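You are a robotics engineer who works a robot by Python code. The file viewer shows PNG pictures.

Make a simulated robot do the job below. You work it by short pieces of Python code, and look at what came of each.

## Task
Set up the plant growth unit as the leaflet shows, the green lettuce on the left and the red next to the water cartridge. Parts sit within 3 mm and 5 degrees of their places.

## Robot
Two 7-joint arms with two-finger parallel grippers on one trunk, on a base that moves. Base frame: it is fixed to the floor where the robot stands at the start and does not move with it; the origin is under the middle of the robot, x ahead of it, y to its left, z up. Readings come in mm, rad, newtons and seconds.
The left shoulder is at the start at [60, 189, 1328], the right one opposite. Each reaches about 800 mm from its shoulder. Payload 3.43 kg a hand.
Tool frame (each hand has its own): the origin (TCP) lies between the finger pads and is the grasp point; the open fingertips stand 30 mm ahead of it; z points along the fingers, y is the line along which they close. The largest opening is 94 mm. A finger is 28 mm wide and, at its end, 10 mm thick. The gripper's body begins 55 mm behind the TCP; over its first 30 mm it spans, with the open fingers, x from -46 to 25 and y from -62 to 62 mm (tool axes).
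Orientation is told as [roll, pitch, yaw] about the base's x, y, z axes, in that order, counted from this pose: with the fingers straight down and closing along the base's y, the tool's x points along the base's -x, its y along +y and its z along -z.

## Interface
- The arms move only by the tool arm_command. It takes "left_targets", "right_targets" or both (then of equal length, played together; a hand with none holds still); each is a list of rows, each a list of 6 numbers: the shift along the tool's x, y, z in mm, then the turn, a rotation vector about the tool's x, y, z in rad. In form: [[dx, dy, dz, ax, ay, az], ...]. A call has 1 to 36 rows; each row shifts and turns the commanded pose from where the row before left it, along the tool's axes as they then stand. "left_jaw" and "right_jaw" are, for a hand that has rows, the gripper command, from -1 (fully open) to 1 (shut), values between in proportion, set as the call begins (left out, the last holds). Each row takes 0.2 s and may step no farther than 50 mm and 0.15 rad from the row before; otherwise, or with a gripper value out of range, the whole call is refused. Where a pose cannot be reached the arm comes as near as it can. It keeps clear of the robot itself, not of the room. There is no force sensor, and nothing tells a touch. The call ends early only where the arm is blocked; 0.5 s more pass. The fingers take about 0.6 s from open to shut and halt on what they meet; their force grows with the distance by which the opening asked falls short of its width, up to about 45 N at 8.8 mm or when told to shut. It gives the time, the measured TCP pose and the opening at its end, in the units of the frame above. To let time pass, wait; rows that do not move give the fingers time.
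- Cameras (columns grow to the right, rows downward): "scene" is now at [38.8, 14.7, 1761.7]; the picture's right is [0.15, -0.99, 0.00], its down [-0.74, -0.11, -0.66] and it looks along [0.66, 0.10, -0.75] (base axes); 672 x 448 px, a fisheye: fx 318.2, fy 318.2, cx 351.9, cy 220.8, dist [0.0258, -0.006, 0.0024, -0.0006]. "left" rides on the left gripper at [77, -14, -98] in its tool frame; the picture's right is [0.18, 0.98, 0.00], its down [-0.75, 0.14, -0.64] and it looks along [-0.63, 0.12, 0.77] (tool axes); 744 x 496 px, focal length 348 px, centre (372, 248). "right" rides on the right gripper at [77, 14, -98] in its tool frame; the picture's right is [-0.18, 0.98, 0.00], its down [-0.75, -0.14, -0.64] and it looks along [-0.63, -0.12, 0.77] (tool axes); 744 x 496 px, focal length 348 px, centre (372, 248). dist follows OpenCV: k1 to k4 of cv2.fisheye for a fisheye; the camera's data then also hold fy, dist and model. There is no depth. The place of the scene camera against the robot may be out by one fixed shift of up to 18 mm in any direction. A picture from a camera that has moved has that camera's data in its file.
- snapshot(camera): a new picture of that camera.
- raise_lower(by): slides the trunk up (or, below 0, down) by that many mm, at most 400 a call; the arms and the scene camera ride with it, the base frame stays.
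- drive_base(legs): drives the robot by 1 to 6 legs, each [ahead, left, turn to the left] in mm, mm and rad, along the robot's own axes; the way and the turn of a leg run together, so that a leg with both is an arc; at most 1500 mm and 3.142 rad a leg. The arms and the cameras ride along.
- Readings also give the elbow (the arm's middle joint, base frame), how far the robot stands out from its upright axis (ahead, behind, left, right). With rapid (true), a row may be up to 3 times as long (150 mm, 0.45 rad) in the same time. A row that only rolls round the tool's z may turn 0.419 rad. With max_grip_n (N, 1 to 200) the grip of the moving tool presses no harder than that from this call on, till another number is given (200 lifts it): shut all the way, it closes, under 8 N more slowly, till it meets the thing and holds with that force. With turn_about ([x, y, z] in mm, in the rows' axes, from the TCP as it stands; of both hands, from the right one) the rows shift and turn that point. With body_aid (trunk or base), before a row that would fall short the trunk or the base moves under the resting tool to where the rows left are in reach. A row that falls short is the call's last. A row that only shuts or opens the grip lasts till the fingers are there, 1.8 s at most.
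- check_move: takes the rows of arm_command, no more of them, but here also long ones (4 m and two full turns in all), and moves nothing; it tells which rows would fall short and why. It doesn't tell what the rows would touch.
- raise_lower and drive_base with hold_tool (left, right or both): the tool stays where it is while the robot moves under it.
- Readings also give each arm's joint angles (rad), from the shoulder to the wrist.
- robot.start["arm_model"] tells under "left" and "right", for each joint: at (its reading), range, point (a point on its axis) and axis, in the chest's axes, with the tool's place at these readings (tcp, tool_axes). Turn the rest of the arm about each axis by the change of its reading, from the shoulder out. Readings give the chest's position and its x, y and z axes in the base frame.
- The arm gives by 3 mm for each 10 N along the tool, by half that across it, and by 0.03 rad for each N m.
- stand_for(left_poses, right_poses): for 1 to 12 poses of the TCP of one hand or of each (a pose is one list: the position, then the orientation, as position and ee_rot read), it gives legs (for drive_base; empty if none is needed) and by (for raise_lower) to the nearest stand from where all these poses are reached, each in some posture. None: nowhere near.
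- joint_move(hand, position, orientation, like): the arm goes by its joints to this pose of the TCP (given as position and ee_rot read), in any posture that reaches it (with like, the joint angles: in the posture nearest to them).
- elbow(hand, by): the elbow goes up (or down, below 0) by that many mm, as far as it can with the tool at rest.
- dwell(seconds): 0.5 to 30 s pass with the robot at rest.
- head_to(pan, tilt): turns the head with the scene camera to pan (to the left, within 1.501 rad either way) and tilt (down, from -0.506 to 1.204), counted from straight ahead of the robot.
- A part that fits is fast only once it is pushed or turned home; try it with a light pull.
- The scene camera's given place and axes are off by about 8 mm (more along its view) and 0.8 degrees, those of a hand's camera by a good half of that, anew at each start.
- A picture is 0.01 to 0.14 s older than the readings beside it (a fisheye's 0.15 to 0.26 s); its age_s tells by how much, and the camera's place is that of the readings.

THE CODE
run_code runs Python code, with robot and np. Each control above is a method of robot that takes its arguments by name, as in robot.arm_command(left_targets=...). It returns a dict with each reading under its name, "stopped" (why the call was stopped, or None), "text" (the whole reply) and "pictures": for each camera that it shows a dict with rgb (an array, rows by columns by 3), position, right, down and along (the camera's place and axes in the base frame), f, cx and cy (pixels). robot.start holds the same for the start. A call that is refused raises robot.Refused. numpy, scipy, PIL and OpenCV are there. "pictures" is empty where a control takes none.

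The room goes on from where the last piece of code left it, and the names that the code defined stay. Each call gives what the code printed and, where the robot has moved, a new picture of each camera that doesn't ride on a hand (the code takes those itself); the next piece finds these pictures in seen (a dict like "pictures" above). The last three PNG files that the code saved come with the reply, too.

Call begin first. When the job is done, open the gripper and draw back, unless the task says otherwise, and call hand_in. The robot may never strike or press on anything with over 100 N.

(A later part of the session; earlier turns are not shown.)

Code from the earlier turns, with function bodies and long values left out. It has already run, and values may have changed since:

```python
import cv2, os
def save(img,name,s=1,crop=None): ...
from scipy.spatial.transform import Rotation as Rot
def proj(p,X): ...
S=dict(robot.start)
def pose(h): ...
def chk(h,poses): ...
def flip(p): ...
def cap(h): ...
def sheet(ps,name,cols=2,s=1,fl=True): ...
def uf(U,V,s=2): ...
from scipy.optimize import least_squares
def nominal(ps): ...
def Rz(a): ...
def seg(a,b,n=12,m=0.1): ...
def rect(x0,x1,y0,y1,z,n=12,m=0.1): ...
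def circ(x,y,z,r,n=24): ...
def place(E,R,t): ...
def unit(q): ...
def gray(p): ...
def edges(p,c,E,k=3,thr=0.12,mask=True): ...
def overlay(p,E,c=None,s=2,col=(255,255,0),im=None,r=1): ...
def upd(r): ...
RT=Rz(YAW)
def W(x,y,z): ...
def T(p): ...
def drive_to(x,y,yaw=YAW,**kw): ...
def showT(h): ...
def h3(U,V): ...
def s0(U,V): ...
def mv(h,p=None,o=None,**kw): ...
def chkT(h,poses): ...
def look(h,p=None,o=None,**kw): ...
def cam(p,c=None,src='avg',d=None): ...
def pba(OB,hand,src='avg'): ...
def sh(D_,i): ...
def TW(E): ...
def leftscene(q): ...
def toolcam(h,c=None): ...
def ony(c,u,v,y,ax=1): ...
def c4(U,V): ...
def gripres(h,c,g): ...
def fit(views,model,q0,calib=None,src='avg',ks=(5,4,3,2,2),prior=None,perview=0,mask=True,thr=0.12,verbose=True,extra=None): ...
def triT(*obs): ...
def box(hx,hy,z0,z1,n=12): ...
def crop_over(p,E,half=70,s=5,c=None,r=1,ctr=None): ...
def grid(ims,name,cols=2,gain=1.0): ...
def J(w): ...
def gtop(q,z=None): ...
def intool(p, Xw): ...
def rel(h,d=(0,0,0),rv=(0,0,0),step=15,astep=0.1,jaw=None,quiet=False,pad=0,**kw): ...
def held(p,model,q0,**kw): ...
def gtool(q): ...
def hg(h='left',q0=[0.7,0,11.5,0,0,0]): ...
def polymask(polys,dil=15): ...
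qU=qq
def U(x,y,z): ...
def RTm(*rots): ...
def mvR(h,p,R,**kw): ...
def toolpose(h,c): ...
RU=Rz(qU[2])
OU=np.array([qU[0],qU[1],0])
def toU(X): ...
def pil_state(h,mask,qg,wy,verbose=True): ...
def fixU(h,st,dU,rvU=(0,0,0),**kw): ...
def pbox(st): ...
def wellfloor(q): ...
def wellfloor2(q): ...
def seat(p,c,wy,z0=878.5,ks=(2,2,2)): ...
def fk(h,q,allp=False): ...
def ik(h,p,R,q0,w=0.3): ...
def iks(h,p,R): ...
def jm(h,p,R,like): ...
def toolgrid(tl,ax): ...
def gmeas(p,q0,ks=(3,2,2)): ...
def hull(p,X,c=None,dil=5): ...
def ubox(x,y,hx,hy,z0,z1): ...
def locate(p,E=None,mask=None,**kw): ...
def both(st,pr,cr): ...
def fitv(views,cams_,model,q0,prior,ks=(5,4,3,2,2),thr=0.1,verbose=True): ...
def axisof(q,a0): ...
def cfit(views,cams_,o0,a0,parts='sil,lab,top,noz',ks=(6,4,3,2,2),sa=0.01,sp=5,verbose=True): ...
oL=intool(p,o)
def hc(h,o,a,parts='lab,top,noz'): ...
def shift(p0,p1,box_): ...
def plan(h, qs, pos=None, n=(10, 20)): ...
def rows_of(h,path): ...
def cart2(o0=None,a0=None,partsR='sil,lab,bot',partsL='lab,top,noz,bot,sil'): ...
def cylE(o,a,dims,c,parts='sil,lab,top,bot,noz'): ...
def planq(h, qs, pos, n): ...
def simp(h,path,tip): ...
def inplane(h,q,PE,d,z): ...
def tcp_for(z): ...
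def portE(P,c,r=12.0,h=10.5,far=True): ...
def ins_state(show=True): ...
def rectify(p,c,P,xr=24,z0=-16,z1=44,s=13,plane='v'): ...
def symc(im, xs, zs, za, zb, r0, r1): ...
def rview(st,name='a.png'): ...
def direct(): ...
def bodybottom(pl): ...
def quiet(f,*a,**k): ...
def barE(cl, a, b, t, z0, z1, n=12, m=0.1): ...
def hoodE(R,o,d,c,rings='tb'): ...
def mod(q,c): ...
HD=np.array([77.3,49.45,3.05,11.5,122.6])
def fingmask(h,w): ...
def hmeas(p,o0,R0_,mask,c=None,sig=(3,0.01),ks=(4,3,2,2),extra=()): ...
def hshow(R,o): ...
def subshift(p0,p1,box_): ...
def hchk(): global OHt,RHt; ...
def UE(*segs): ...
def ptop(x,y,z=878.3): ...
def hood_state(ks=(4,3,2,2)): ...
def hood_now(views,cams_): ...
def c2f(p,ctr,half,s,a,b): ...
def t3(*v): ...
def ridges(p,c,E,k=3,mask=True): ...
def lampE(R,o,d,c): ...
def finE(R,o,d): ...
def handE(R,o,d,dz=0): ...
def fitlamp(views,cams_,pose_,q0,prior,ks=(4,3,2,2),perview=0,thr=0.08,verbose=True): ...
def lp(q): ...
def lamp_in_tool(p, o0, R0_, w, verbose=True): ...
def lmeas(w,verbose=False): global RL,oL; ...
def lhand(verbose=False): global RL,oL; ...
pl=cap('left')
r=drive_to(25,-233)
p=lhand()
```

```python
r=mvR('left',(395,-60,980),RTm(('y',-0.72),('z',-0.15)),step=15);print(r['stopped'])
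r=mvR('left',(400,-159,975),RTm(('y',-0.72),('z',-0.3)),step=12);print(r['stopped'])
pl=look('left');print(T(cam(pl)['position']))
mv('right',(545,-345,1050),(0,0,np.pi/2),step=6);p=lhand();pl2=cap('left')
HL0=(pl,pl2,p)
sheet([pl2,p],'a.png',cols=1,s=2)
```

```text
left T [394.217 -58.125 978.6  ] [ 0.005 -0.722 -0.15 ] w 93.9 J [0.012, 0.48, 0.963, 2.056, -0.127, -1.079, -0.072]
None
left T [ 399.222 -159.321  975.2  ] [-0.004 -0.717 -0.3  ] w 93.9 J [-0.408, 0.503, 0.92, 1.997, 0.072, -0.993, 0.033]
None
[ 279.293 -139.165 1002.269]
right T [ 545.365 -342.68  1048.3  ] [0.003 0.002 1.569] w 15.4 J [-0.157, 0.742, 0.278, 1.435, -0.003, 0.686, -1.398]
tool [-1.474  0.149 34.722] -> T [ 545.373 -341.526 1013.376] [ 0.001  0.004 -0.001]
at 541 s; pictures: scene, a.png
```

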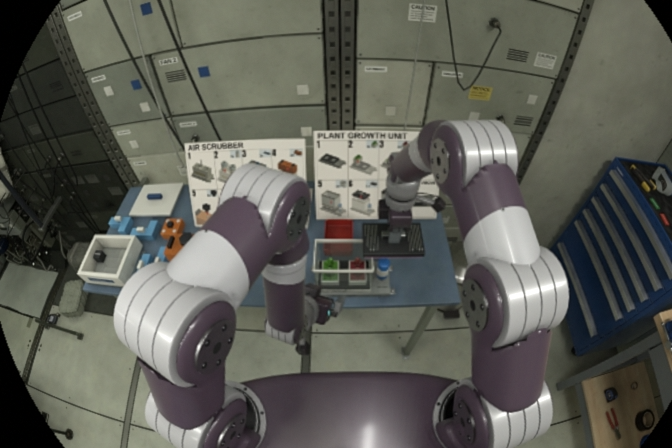

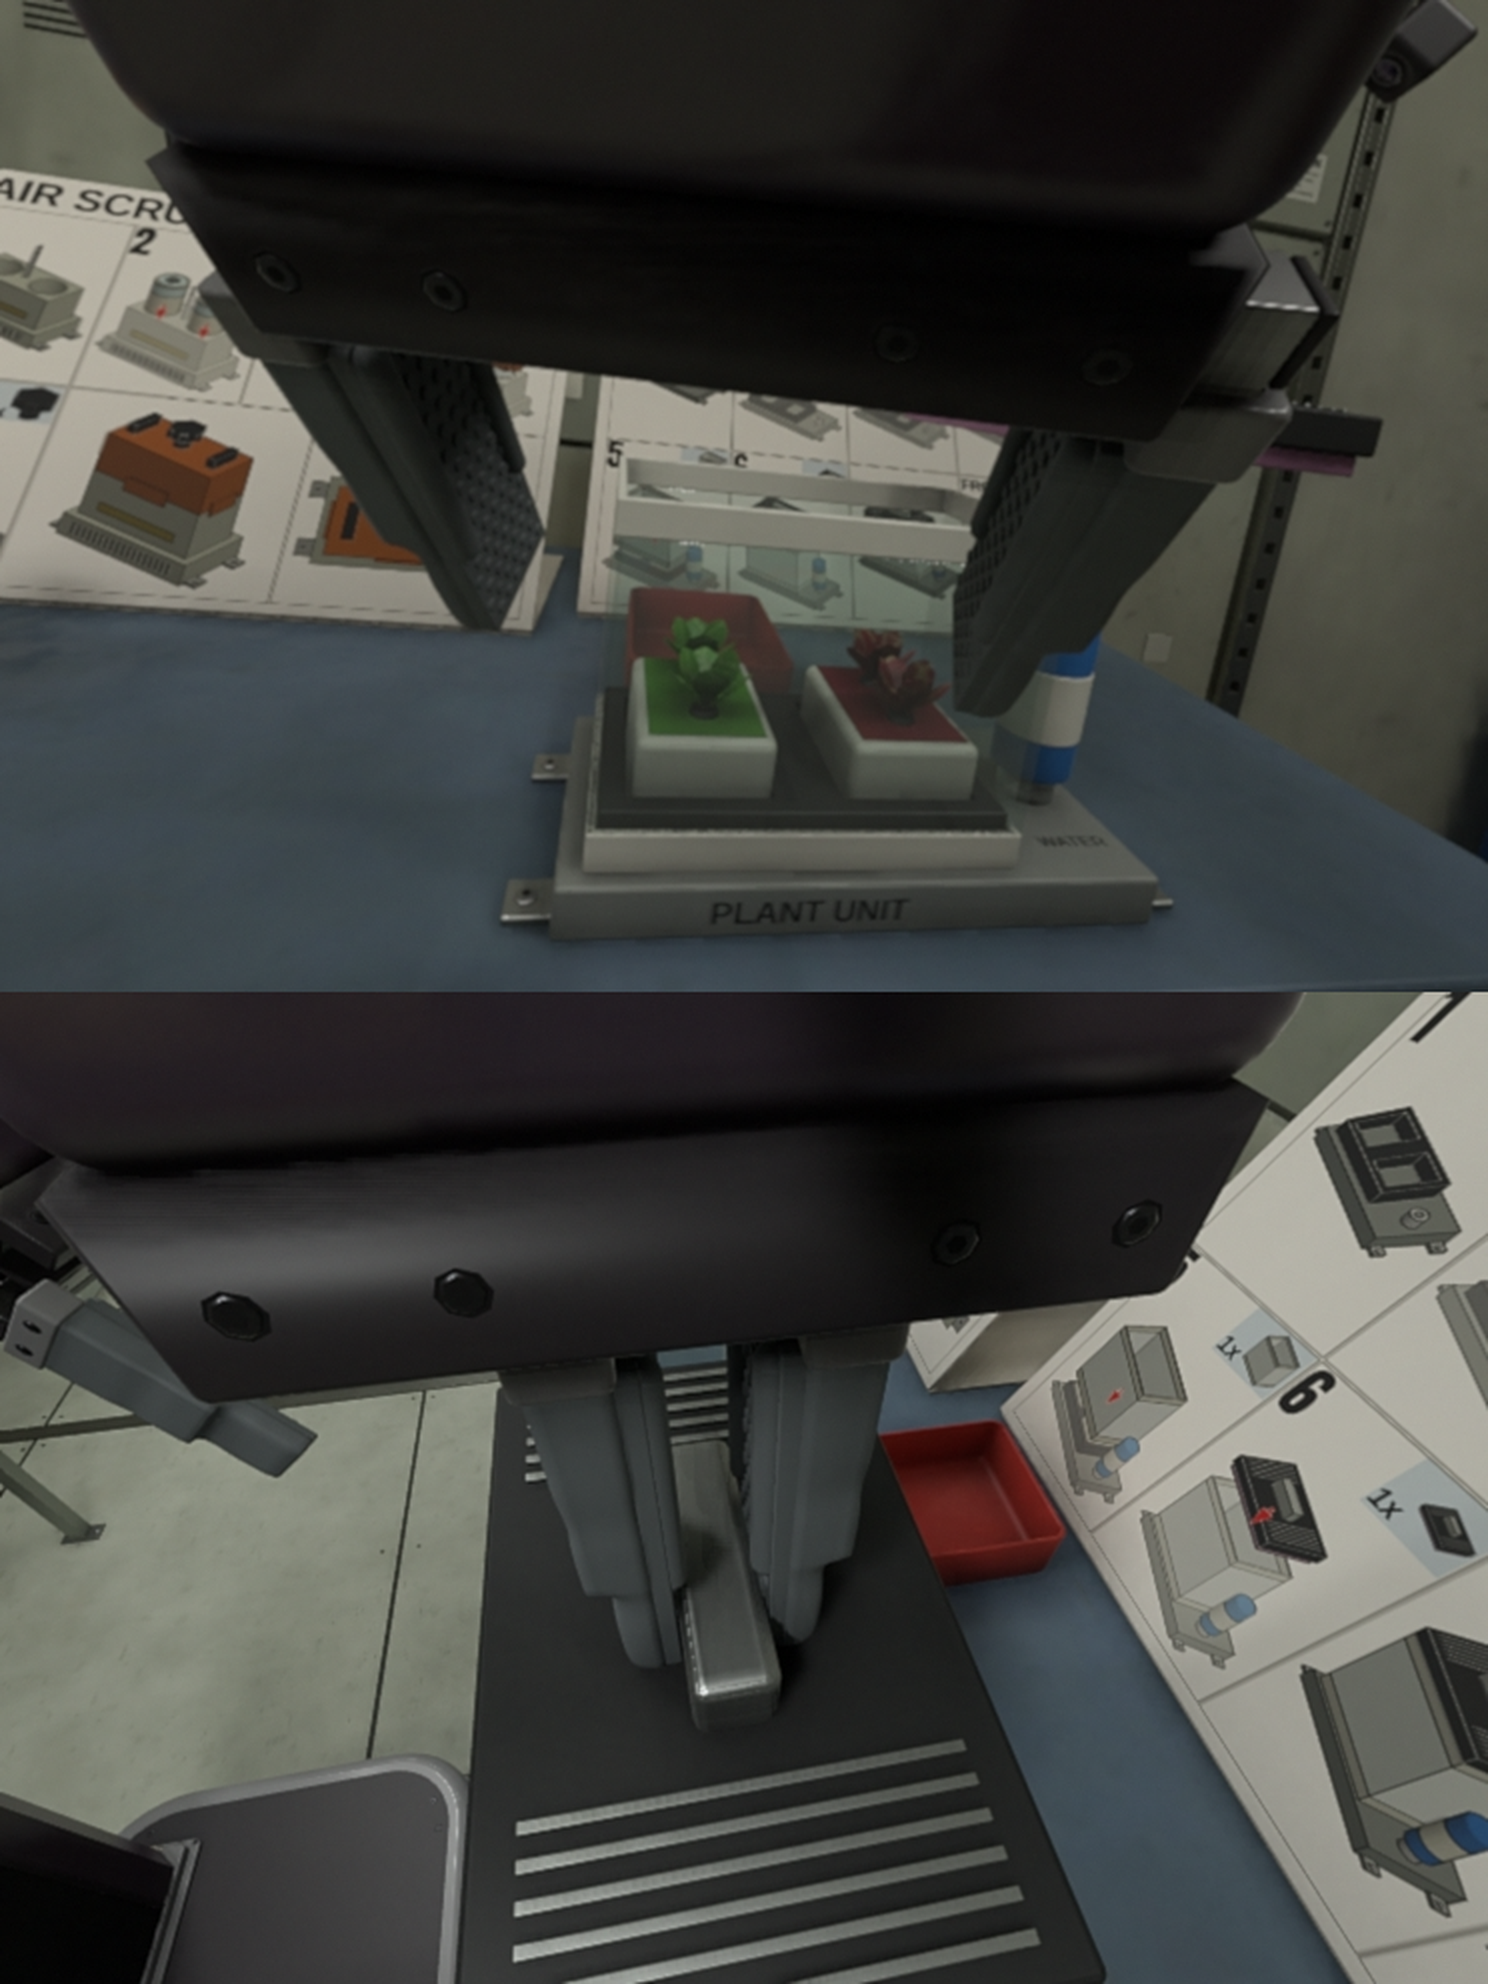

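```python
r=mvR('left',(400,-172,985),RTm(('y',-0.76),('z',-0.40)),step=8);print(r['stopped'])
pH=look('left')
mv('right',(530.5,-217.5,1045),(0,0,np.pi/2+0.003),step=6);p=lhand()
mv('right',(530.5,-217.5,1034),(0,0,np.pi/2+0.003),step=3);p=lhand();pl=cap('left')
save(np.clip(flip(pl)*1.5,0,255).astype(np.uint8),'a.png',4,(200,150,600,490))
```

```text
left T [ 400.575 -173.758  985.3  ] [ 0.001 -0.762 -0.395] w 93.9 J [-0.408, 0.483, 0.927, 2.002, 0.0, -1.033, 0.0]
None
right T [ 529.592 -218.428 1047.   ] [-0.004 -0.005  1.57 ] w 15.4 J [-0.417, 0.81, 0.25, 1.339, 0.003, 0.737, -1.145]
tool [-1.471  0.15  34.699] -> T [ 529.68  -216.762 1012.308] [ 0.008 -0.002  0.   ]
right T [ 531.722 -219.301 1033.1  ] [-0.002  0.002  1.577] w 15.4 J [-0.419, 0.846, 0.253, 1.314, -0.003, 0.726, -1.143]
tool [-1.482  0.141 34.692] -> T [ 531.6   -217.693  998.405] [0.001 0.    0.007]
at 549 s; pictures: scene, a.png
```

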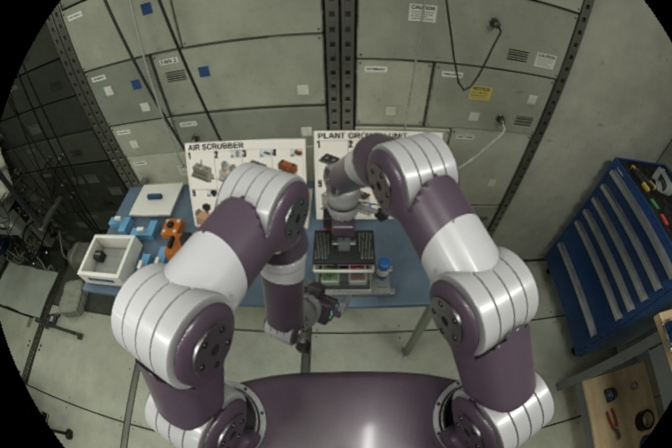

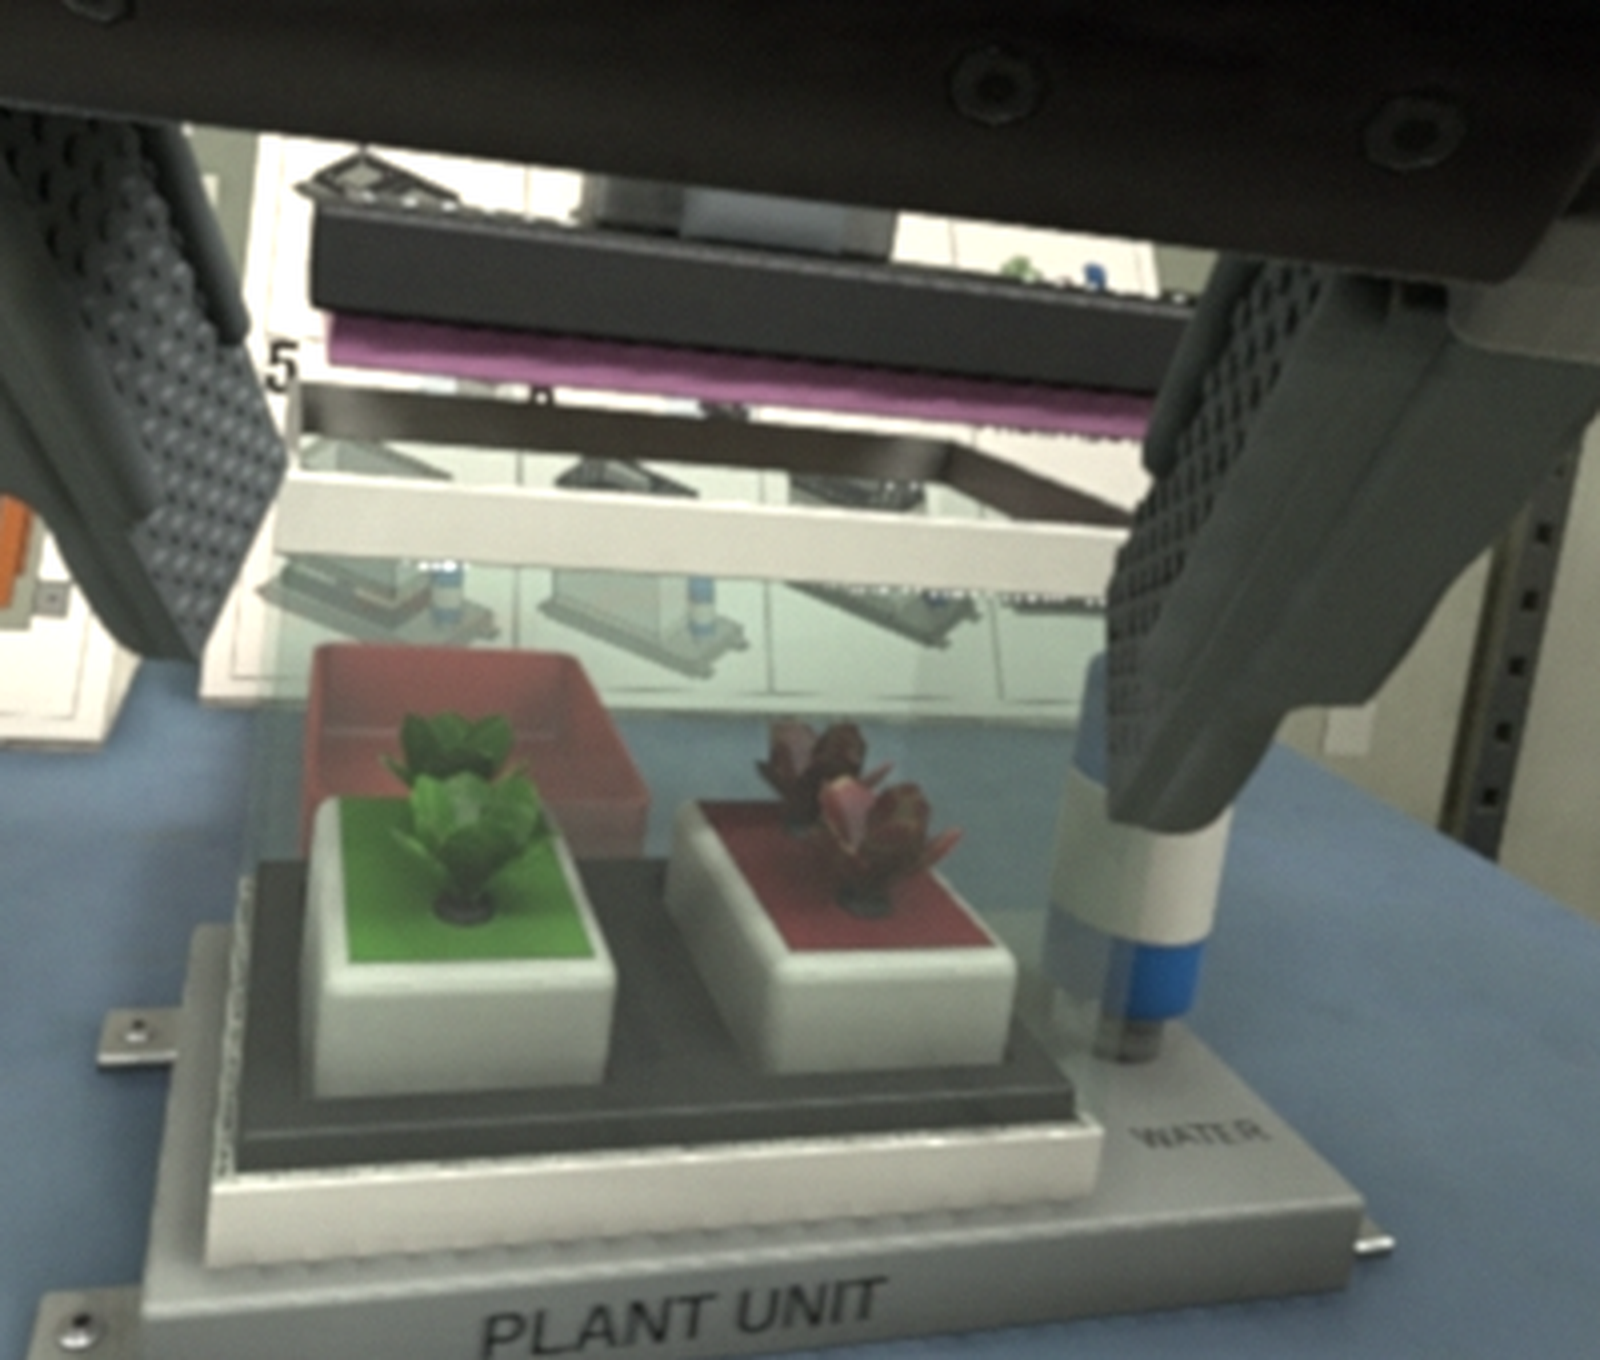

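```python
r=upd(robot.arm_command(left_targets=[[0]*6]*4,left_jaw=J(4)));showT('left')
p=lhand();pl=cap('left');c=cam(pl)
oW=p['tcp']+p['R']@oL;RW=p['R']@RL
def plugE(R,o,d,c,pd):
    a,b,z0,z1=pd
    return place(box(a,b,z0,z1,12),R,o)
oH=W(*U(0.5,-0.2,0)[:2],840);RH=RU@Rz(-0.007)
print(T(OU),T(oH))
im=overlay(pl,np.vstack([hoodE(RH,oH,HD,c),place(box(49.4,77.3,-13,0),RW,oW),place(box(45.4,73.3,-20,-13),RW,oW)]),c,4,r=1.6)
save(np.clip(im*1.5,0,255).astype(np.uint8),'a.png',1,(800,600,2400,1960))
print(HD)
```

```text
left T [ 400.589 -173.346  984.9  ] [-0.001 -0.766 -0.396] w 3.2 J [-0.408, 0.485, 0.93, 1.998, 0.0, -1.042, -0.002]
tool [-1.481  0.14  34.689] -> T [ 531.623 -217.792  998.408] [0.001 0.    0.007]
[ 530.235 -215.94     0.   ] [ 530.737 -216.135  840.   ]
[ 77.3   49.45   3.05  11.5  122.6 ]
at 552 s; pictures: scene, a.png
```

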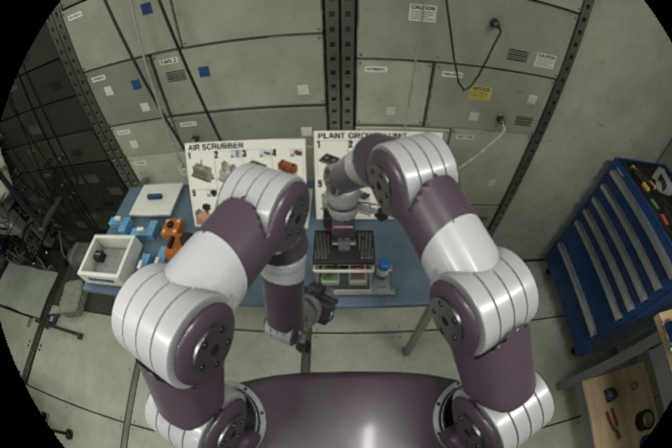

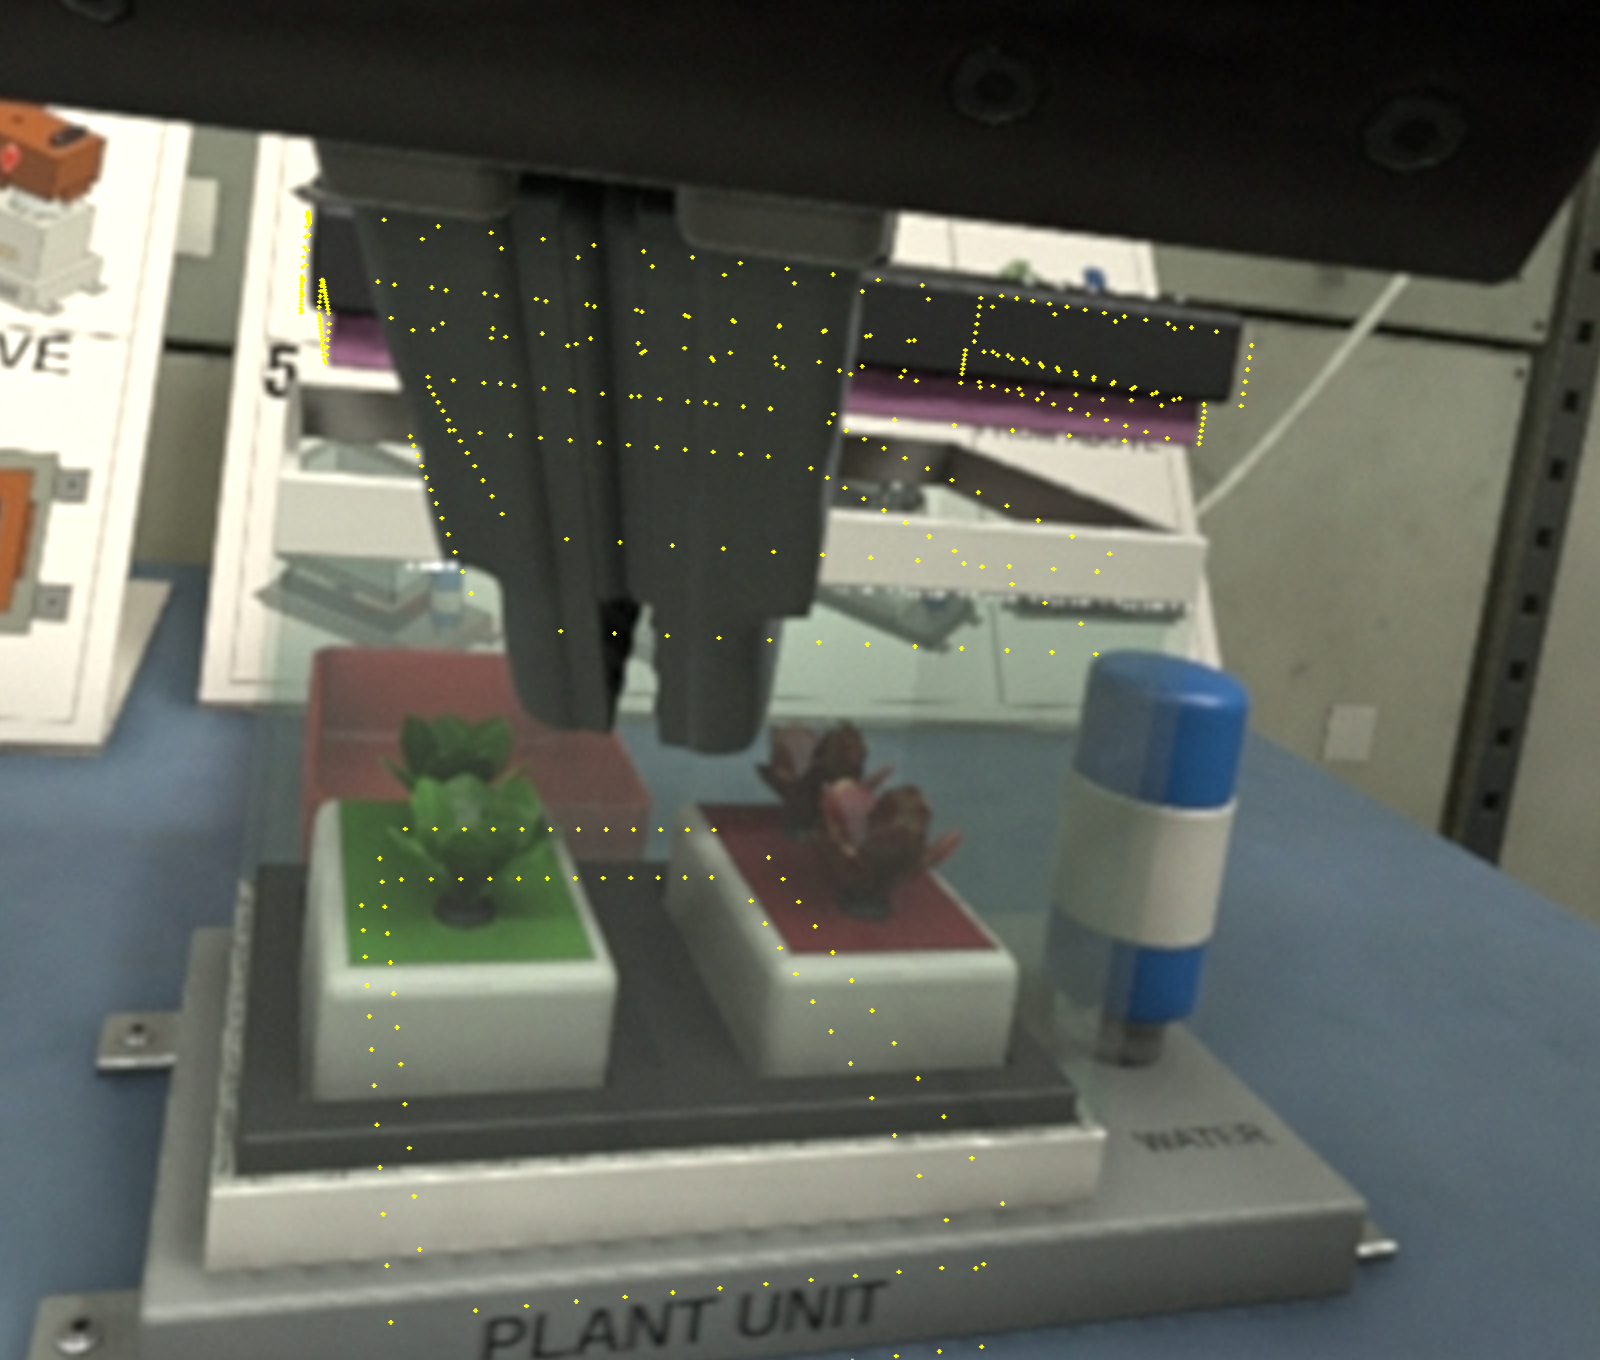

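```python
HLV=[pl]
print(qU)
way=[(W(395,-120,985),RTm(('y',-0.76),('z',-0.5))),(W(420,-50,985),RTm(('y',-0.76),('z',-0.75))),(W(470,-40,985),RTm(('y',-0.76),('z',-1.0)))]
chk('left',way)
print(S.keys())
```

```text
[ 473.25  -322.202   -0.201  858.118   45.24    73.166   36.72    25.8     38.704  836.934   55.517 -133.752   80.       0.153 -111.085  849.947
   12.012]
every row is in reach
dict_keys(['stopped', 'text', 't', 'left_position', 'left_ee_rot', 'left_gripper_width', 'left_joint angles', 'left_elbow', 'right_position', 'right_ee_rot', 'right_gripper_width', 'right_joint angles', 'right_elbow', 'trunk travel left (down, up)', 'robot x, y, heading', 'stands out', 'chest position', 'chest axes', 'head pan, tilt', 'pictures', 'arm_model', "right joints allow a turn about the tool's z of", 'right hand out of reach, approached as far as the arm can'])
at 552 s; pictures: scene
```

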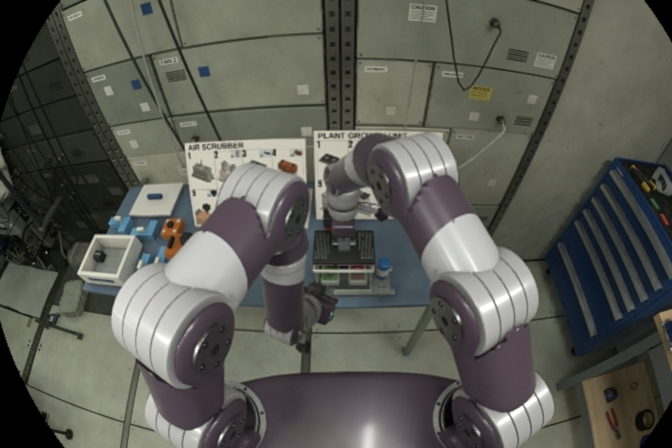

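```python
way=[((395,-120,985),RTm(('y',-0.76),('z',-0.5))),((420,-70,985),RTm(('y',-0.76),('z',-0.85))),((480,-70,985),RTm(('y',-0.76),('z',-1.28)))]
r=chk('left',[(W(*a),b) for a,b in way])
if 'every row' in r['text']:
    mvR('left',*way[0],step=12)
    mvR('left',*way[1],step=12,jaw=-1);HLV.append(look('left'))
    mvR('left',*way[2],step=12);HLV.append(look('left'));print(T(S['left_elbow']))
    p=lhand()
    grid([cv2.resize(flip(q)[150:490,200:600],None,fx=2.4,fy=2.4,interpolation=cv2.INTER_CUBIC) for q in HLV[1:]],'a.png',gain=1.5)
```

```text
every row is in reach
left T [ 396.383 -120.761  986.1  ] [ 0.001 -0.76  -0.501] w 3.2 J [-0.068, 0.469, 0.946, 2.033, -0.349, -1.045, -0.154]
left T [418.207 -69.861 986.2  ] [-0.002 -0.76  -0.849] w 93.8 J [0.305, 0.578, 0.761, 1.927, -1.056, -0.817, -0.159]
left T [481.289 -70.258 984.8  ] [-0.003 -0.758 -1.279] w 93.8 J [0.286, 0.845, 0.415, 1.682, -1.784, -0.778, 0.284]
[ 352.585   40.748 1388.5  ]
tool [-1.485  0.162 34.731] -> T [ 531.404 -216.398  999.266] [ 0.001 -0.002  0.007]
at 559 s; pictures: scene, a.png
```

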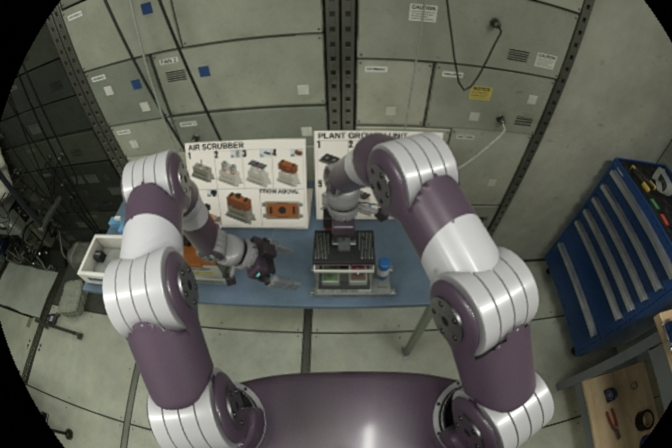

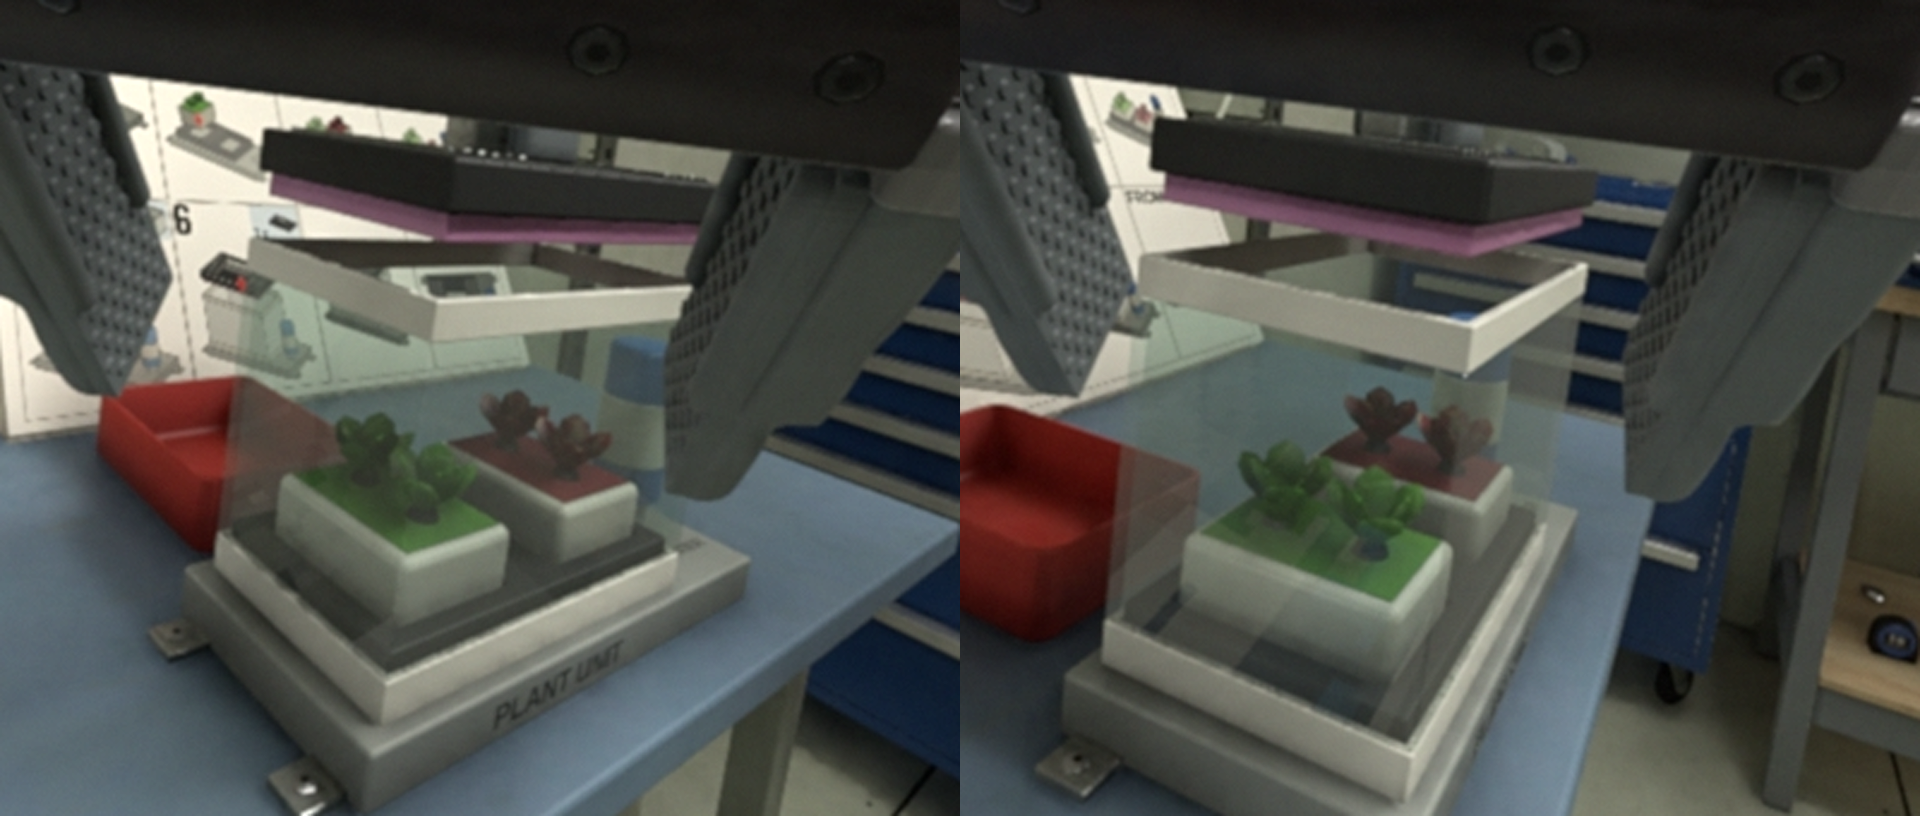

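```python
oH=W(*U(0.5,-0.2,0)[:2],840);RH=RU@Rz(-0.007)   # hood frame: x short, y long
def visbox(cl,a,b,z0,z1,top=True,bot=True,vert='sil',n=20,nv=8):
    E=[]
    for sg in(-1,1):
        for z,on in((z0,bot),(z1,top)):
            if on and sg*cl[0]>a:E.append(seg((sg*a,-b,z),(sg*a,b,z),int(n*1.5),0.04))
            if on and sg*cl[1]>b:E.append(seg((-a,sg*b,z),(a,sg*b,z),n,0.06))
    C=np.array([(sx*a,sy*b) for sx in(-1,1) for sy in(-1,1)]);v=C-cl[:2];m=-cl[:2]
    ang=np.arctan2(m[0]*v[:,1]-m[1]*v[:,0],v@m)
    for k in(ang.argmin(),ang.argmax()):E.append(seg((*C[k],z0),(*C[k],z1),nv,0.2))
    return np.vstack(E)
def hoodE2(c,hd):
    a,b,t,hb,H=hd;cl=RH.T@(c['position']-oH)
    E=[visbox(cl,a,b,0,hb,top=False),visbox(cl,a,b,H-hb,H,top=False)]
    E.append(visbox(cl,a-t,b-t,H-hb,H,bot=False)[:-16])
    return place(np.vstack(E),RH,oH)
def lampE2(c,q,ld):
    # q: offset of lid underside centre from the rim centre (hood axes), rotation vector
    a,b,th,pa,pb,ph=ld;R=RH@Rot.from_rotvec(q[3:6]).as_matrix();o=oH+RH@(q[:3]+[0,0,HD2[4]]);cl=R.T@(c['position']-o)
    return place(np.vstack([visbox(cl,a,b,0,th,top=False),visbox(cl,pa,pb,-ph,-2.5,top=False,nv=6)]),R,o)
HD2=np.array([49.45,77.3,3.05,11.5,122.6]);LD2=np.array([48.5,76.3,14,45,73,8.])
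def dcam(c,d):
    Rr=Rot.from_rotvec(d[3:]).as_matrix();return dict(c,position=c['position']+d[:3],right=Rr@c['right'],down=Rr@c['down'],along=Rr@c['along'])
def jfit(views,q0,free=False,ks=(5,4,3,2,2),pri=(2,2,2,.005,.005,.008),thr=0.07,verbose=True,shifts=None):
    nv=len(views);x=np.r_[q0,LD2,HD2,np.zeros(6*nv)];x0=x.copy();c0=[cam(p) for p in views]
    sh=[np.zeros(6)]*nv if shifts is None else shifts
    sig=np.r_[pri,[1.5 if free else 1e-3]*6,[.15 if free else 1e-3]*2,[.4 if free else 1e-3]*3,np.tile([1.5,1.5,1.5,.003,.003,.003],nv)]
    def mods(x,j):
        c=dcam(c0[j],x[17+6*j:23+6*j]);return c,np.vstack([hoodE2(c,x[12:17]),lampE2(c,x[:6]+sh[j],x[6:12])])
    for k in ks:
        M=[edges(p,*mods(x,j),k,thr,p['mask']) for j,p in enumerate(views)]
        def res(x):
            out=[]
            for j,(i,uv,n) in enumerate(M):
                c,E=mods(x,j);out.append(((proj(c,E[i,:3])-uv)*n).sum(1))
            return out
        def f(x):
            r=np.concatenate(res(x));return np.r_[np.sign(r)*np.sqrt(np.log1p((r/0.4)**2))*0.6,(x-x0)/sig]
        o=least_squares(f,x,x_scale='jac',max_nfev=25);x=o.x
    sd=np.sqrt(np.diag(np.linalg.pinv(o.jac.T@o.jac)))
    if verbose:
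        print('n',[len(r) for r in res(x)],'med',np.array([np.median(abs(r)) for r in res(x)]));print('q',x[:3],x[3:6]*1e3,'sd',sd[:3],sd[3:6]*1e3)
        if free:print('lamp',x[6:12],'hood',x[12:17]);print(x[17:].reshape(-1,6)*[1,1,1,1e3,1e3,1e3])
    return x,[mods(x,j) for j in range(nv)]
for q_,w in zip(HLV,(3,94,94)): q_['mask']=fingmask('left',w)
q0=np.array([0.8,-0.8,23.5,0,0,0.004])
x,ms=jfit(HLV,q0,free=True)
grid([overlay(q_,E,c,3,r=1.2)[500:1450,700:1650] for q_,(c,E) in zip(HLV,ms)],'a.png',cols=2,gain=1.4)
```

```text
n [193, 258, 300] med [0.229 0.183 0.195]
q [ 1.314 -1.826 23.608] [ 0.897 -1.45  -4.081] sd [0.219 0.226 0.245] [1.405 2.08  2.431]
lamp [48.13  76.256 14.001 45.339 72.837  7.989] hood [ 49.305  77.096   2.939  11.623 123.322]
[[-0.447  1.375 -0.242 -1.698 -0.552 -3.339]
 [-0.023  1.349 -0.586 -0.099  0.292 -0.573]
 [-0.544  1.856 -0.074  1.514 -0.791 -1.075]]
at 559 s; pictures: a.png
```

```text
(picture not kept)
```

```python
LD2=x[6:12].copy();HD2=x[12:17].copy();qq=x[:6].copy()
def lm(q0,pri=(1.5,1.5,1.5,.003,.003,.005),w=94):
    global qq,plast,mlast
    pl=look('left');pl['mask']=fingmask('left',w)
    x,ms=jfit([pl],q0,pri=pri,ks=(4,3,2,2));qq=x[:6].copy();plast=pl;mlast=ms[0];return pl
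def stR(): return dict(R=pose('right')[1])
lm(qq)
d=np.r_[-0.7*qq[:2],-11.5];rv=np.array([0,0,0.003])
fixU('right',stR(),d,rv,step=2);lm(qq+np.r_[d,rv]);p=lhand()
c,E=mlast;save(np.clip(overlay(plast,E,c,5,r=1.5)*1.4,0,255).astype(np.uint8),'a.png',1,(1250,900,2500,1700))
```

```text
n [299] med [0.201]
q [ 1.441 -1.811 22.943] [-1.183 -0.354 -7.13 ] sd [0.353 0.617 0.207] [1.799 2.017 3.085]
right T [ 530.368 -216.318 1023.2  ] [-0.002  0.002  1.577] w 15.4 J [-0.424, 0.866, 0.262, 1.306, -0.003, 0.705, -1.138]
n [294] med [0.165]
q [ 0.151 -0.138 11.919] [-1.969  0.246 -5.29 ] sd [0.302 0.535 0.225] [1.917 2.122 2.69 ]
tool [-1.484  0.179 34.728] -> T [ 530.228 -214.807  988.669] [ 0.001 -0.003  0.007]
at 562 s; pictures: scene, a.png
```

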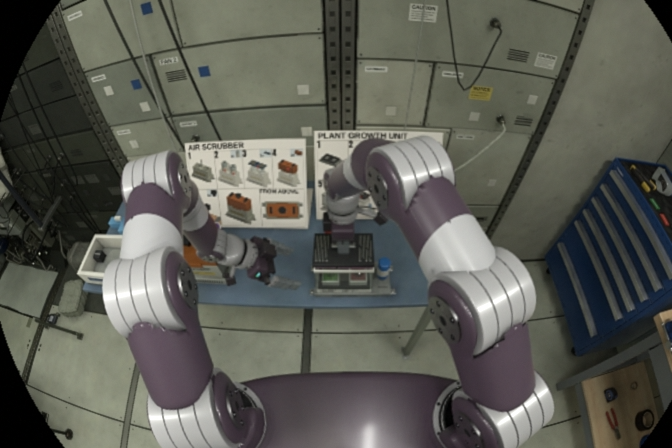

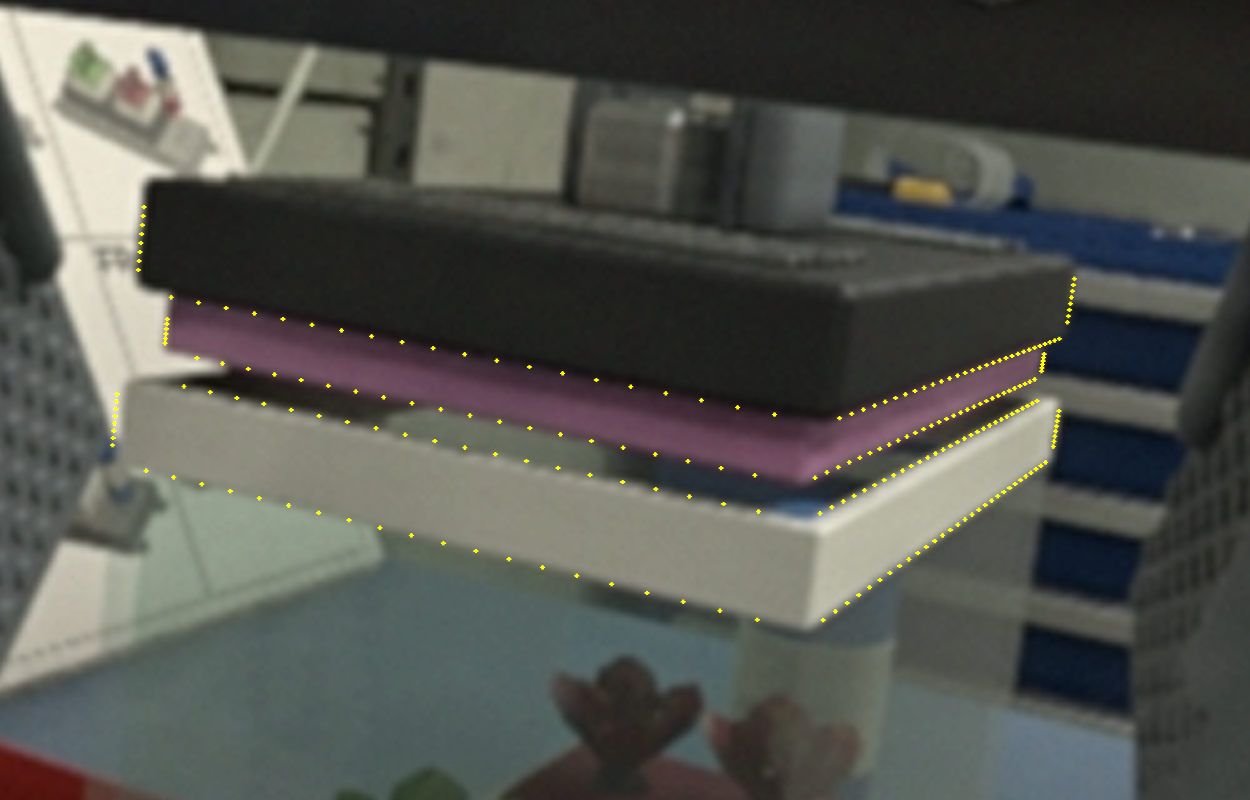

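```python
d=np.r_[0,0,-2.6];rv=np.array([0,0,0.004])
fixU('right',stR(),d,rv,step=1);lm(qq+np.r_[d,rv])
```

```text
right T [ 530.347 -214.789 1019.8  ] [-0.001  0.001  1.585] w 15.4 J [-0.426, 0.873, 0.262, 1.302, -0.005, 0.703, -1.145]
n [256] med [0.152]
q [-0.324  0.445  9.434] [-3.521 -0.152  0.401] sd [0.329 0.577 0.241] [2.079 2.253 2.922]
at 563 s; pictures: scene
```

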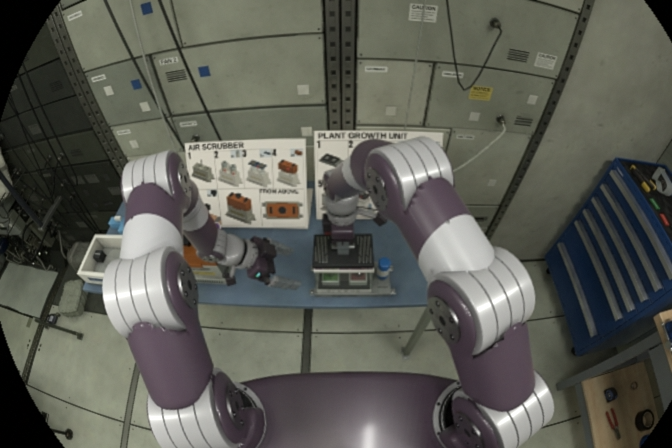

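```python
def lampE2(c,q,ld):
    a,b,th,pa,pb,ph=ld;R=RH@Rot.from_rotvec(q[3:6]).as_matrix();o=oH+RH@(q[:3]+[0,0,HD2[4]]);cl=R.T@(c['position']-o)
    E=[visbox(cl,a,b,0,th,top=False)]
    if PLUG:E.append(visbox(cl,pa,pb,-ph,-2.5,top=False,nv=6))
    return place(np.vstack(E),R,o)
PLUG=False
d=np.r_[0.1,-0.3,-4.0]
r=fixU('right',stR(),d,step=1);print(r['stopped']);lm(qq+np.r_[d,0,0,0]);p=lhand()
c,E=mlast;save(np.clip(overlay(plast,E,c,5,r=1.2)*1.4,0,255).astype(np.uint8),'a.png',1,(1250,900,2500,1700))
```

```text
right T [ 530.773 -215.823 1014.6  ] [-0.001  0.001  1.584] w 15.4 J [-0.422, 0.883, 0.265, 1.295, -0.003, 0.696, -1.147]
None
n [225] med [0.157]
q [-0.32   0.191  4.449] [-3.995  0.554 -0.318] sd [0.316 0.587 0.247] [2.117 2.348 2.708]
tool [-1.483  0.181 34.716] -> T [ 530.606 -214.377  980.082] [ 0.002 -0.002  0.015]
at 565 s; pictures: scene, a.png
```

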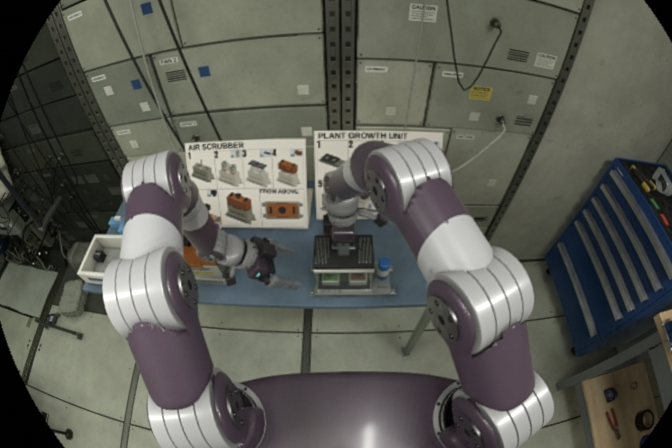

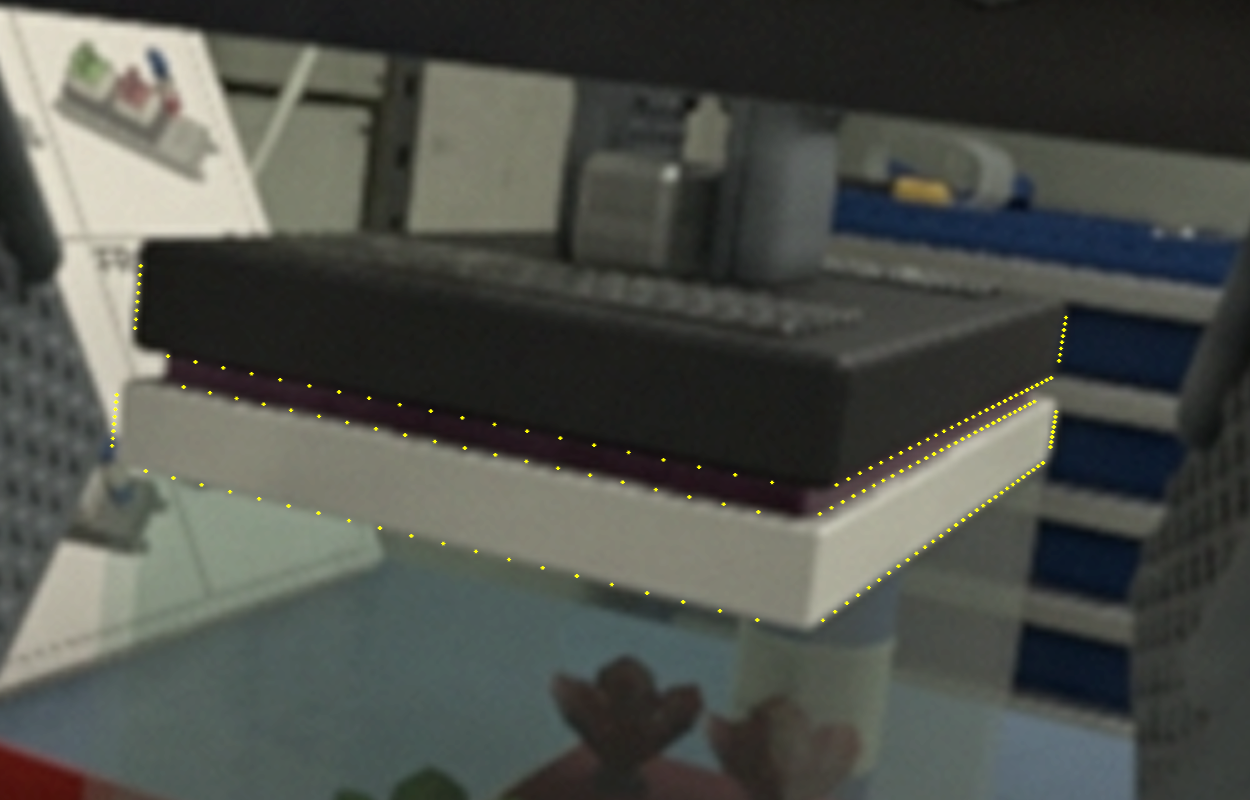

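```python
def cropL(pl): return np.clip(cv2.resize(flip(pl)[180:340,250:500],None,fx=4,fy=4,interpolation=cv2.INTER_CUBIC)*1.5,0,255).astype(np.uint8)
ims=[]
r=fixU('right',stR(),(0.1,0,-4.5),step=1);print(r['stopped']);p=lhand();ims.append(cropL(cap('left')))
r=fixU('right',stR(),(0,0,-2.0),step=0.7);print(r['stopped']);p=lhand();ims.append(cropL(cap('left')))
grid(ims,'a.png',cols=2)
```

```text
right T [ 531.904 -216.807 1011.1  ] [-0.001 -0.001  1.585] w 15.4 J [-0.422, 0.89, 0.269, 1.295, -0.002, 0.688, -1.148]
None
tool [-1.477  0.18  34.705] -> T [ 531.758 -215.396  976.397] [ 0.004 -0.002  0.015]
right T [ 531.115 -216.465 1010.5  ] [-0.001 -0.001  1.585] w 15.4 J [-0.422, 0.894, 0.265, 1.288, -0.002, 0.691, -1.15]
None
tool [-1.482  0.18  34.707] -> T [ 530.851 -214.972  975.794] [ 0.004 -0.002  0.015]
at 568 s; pictures: scene, a.png
```

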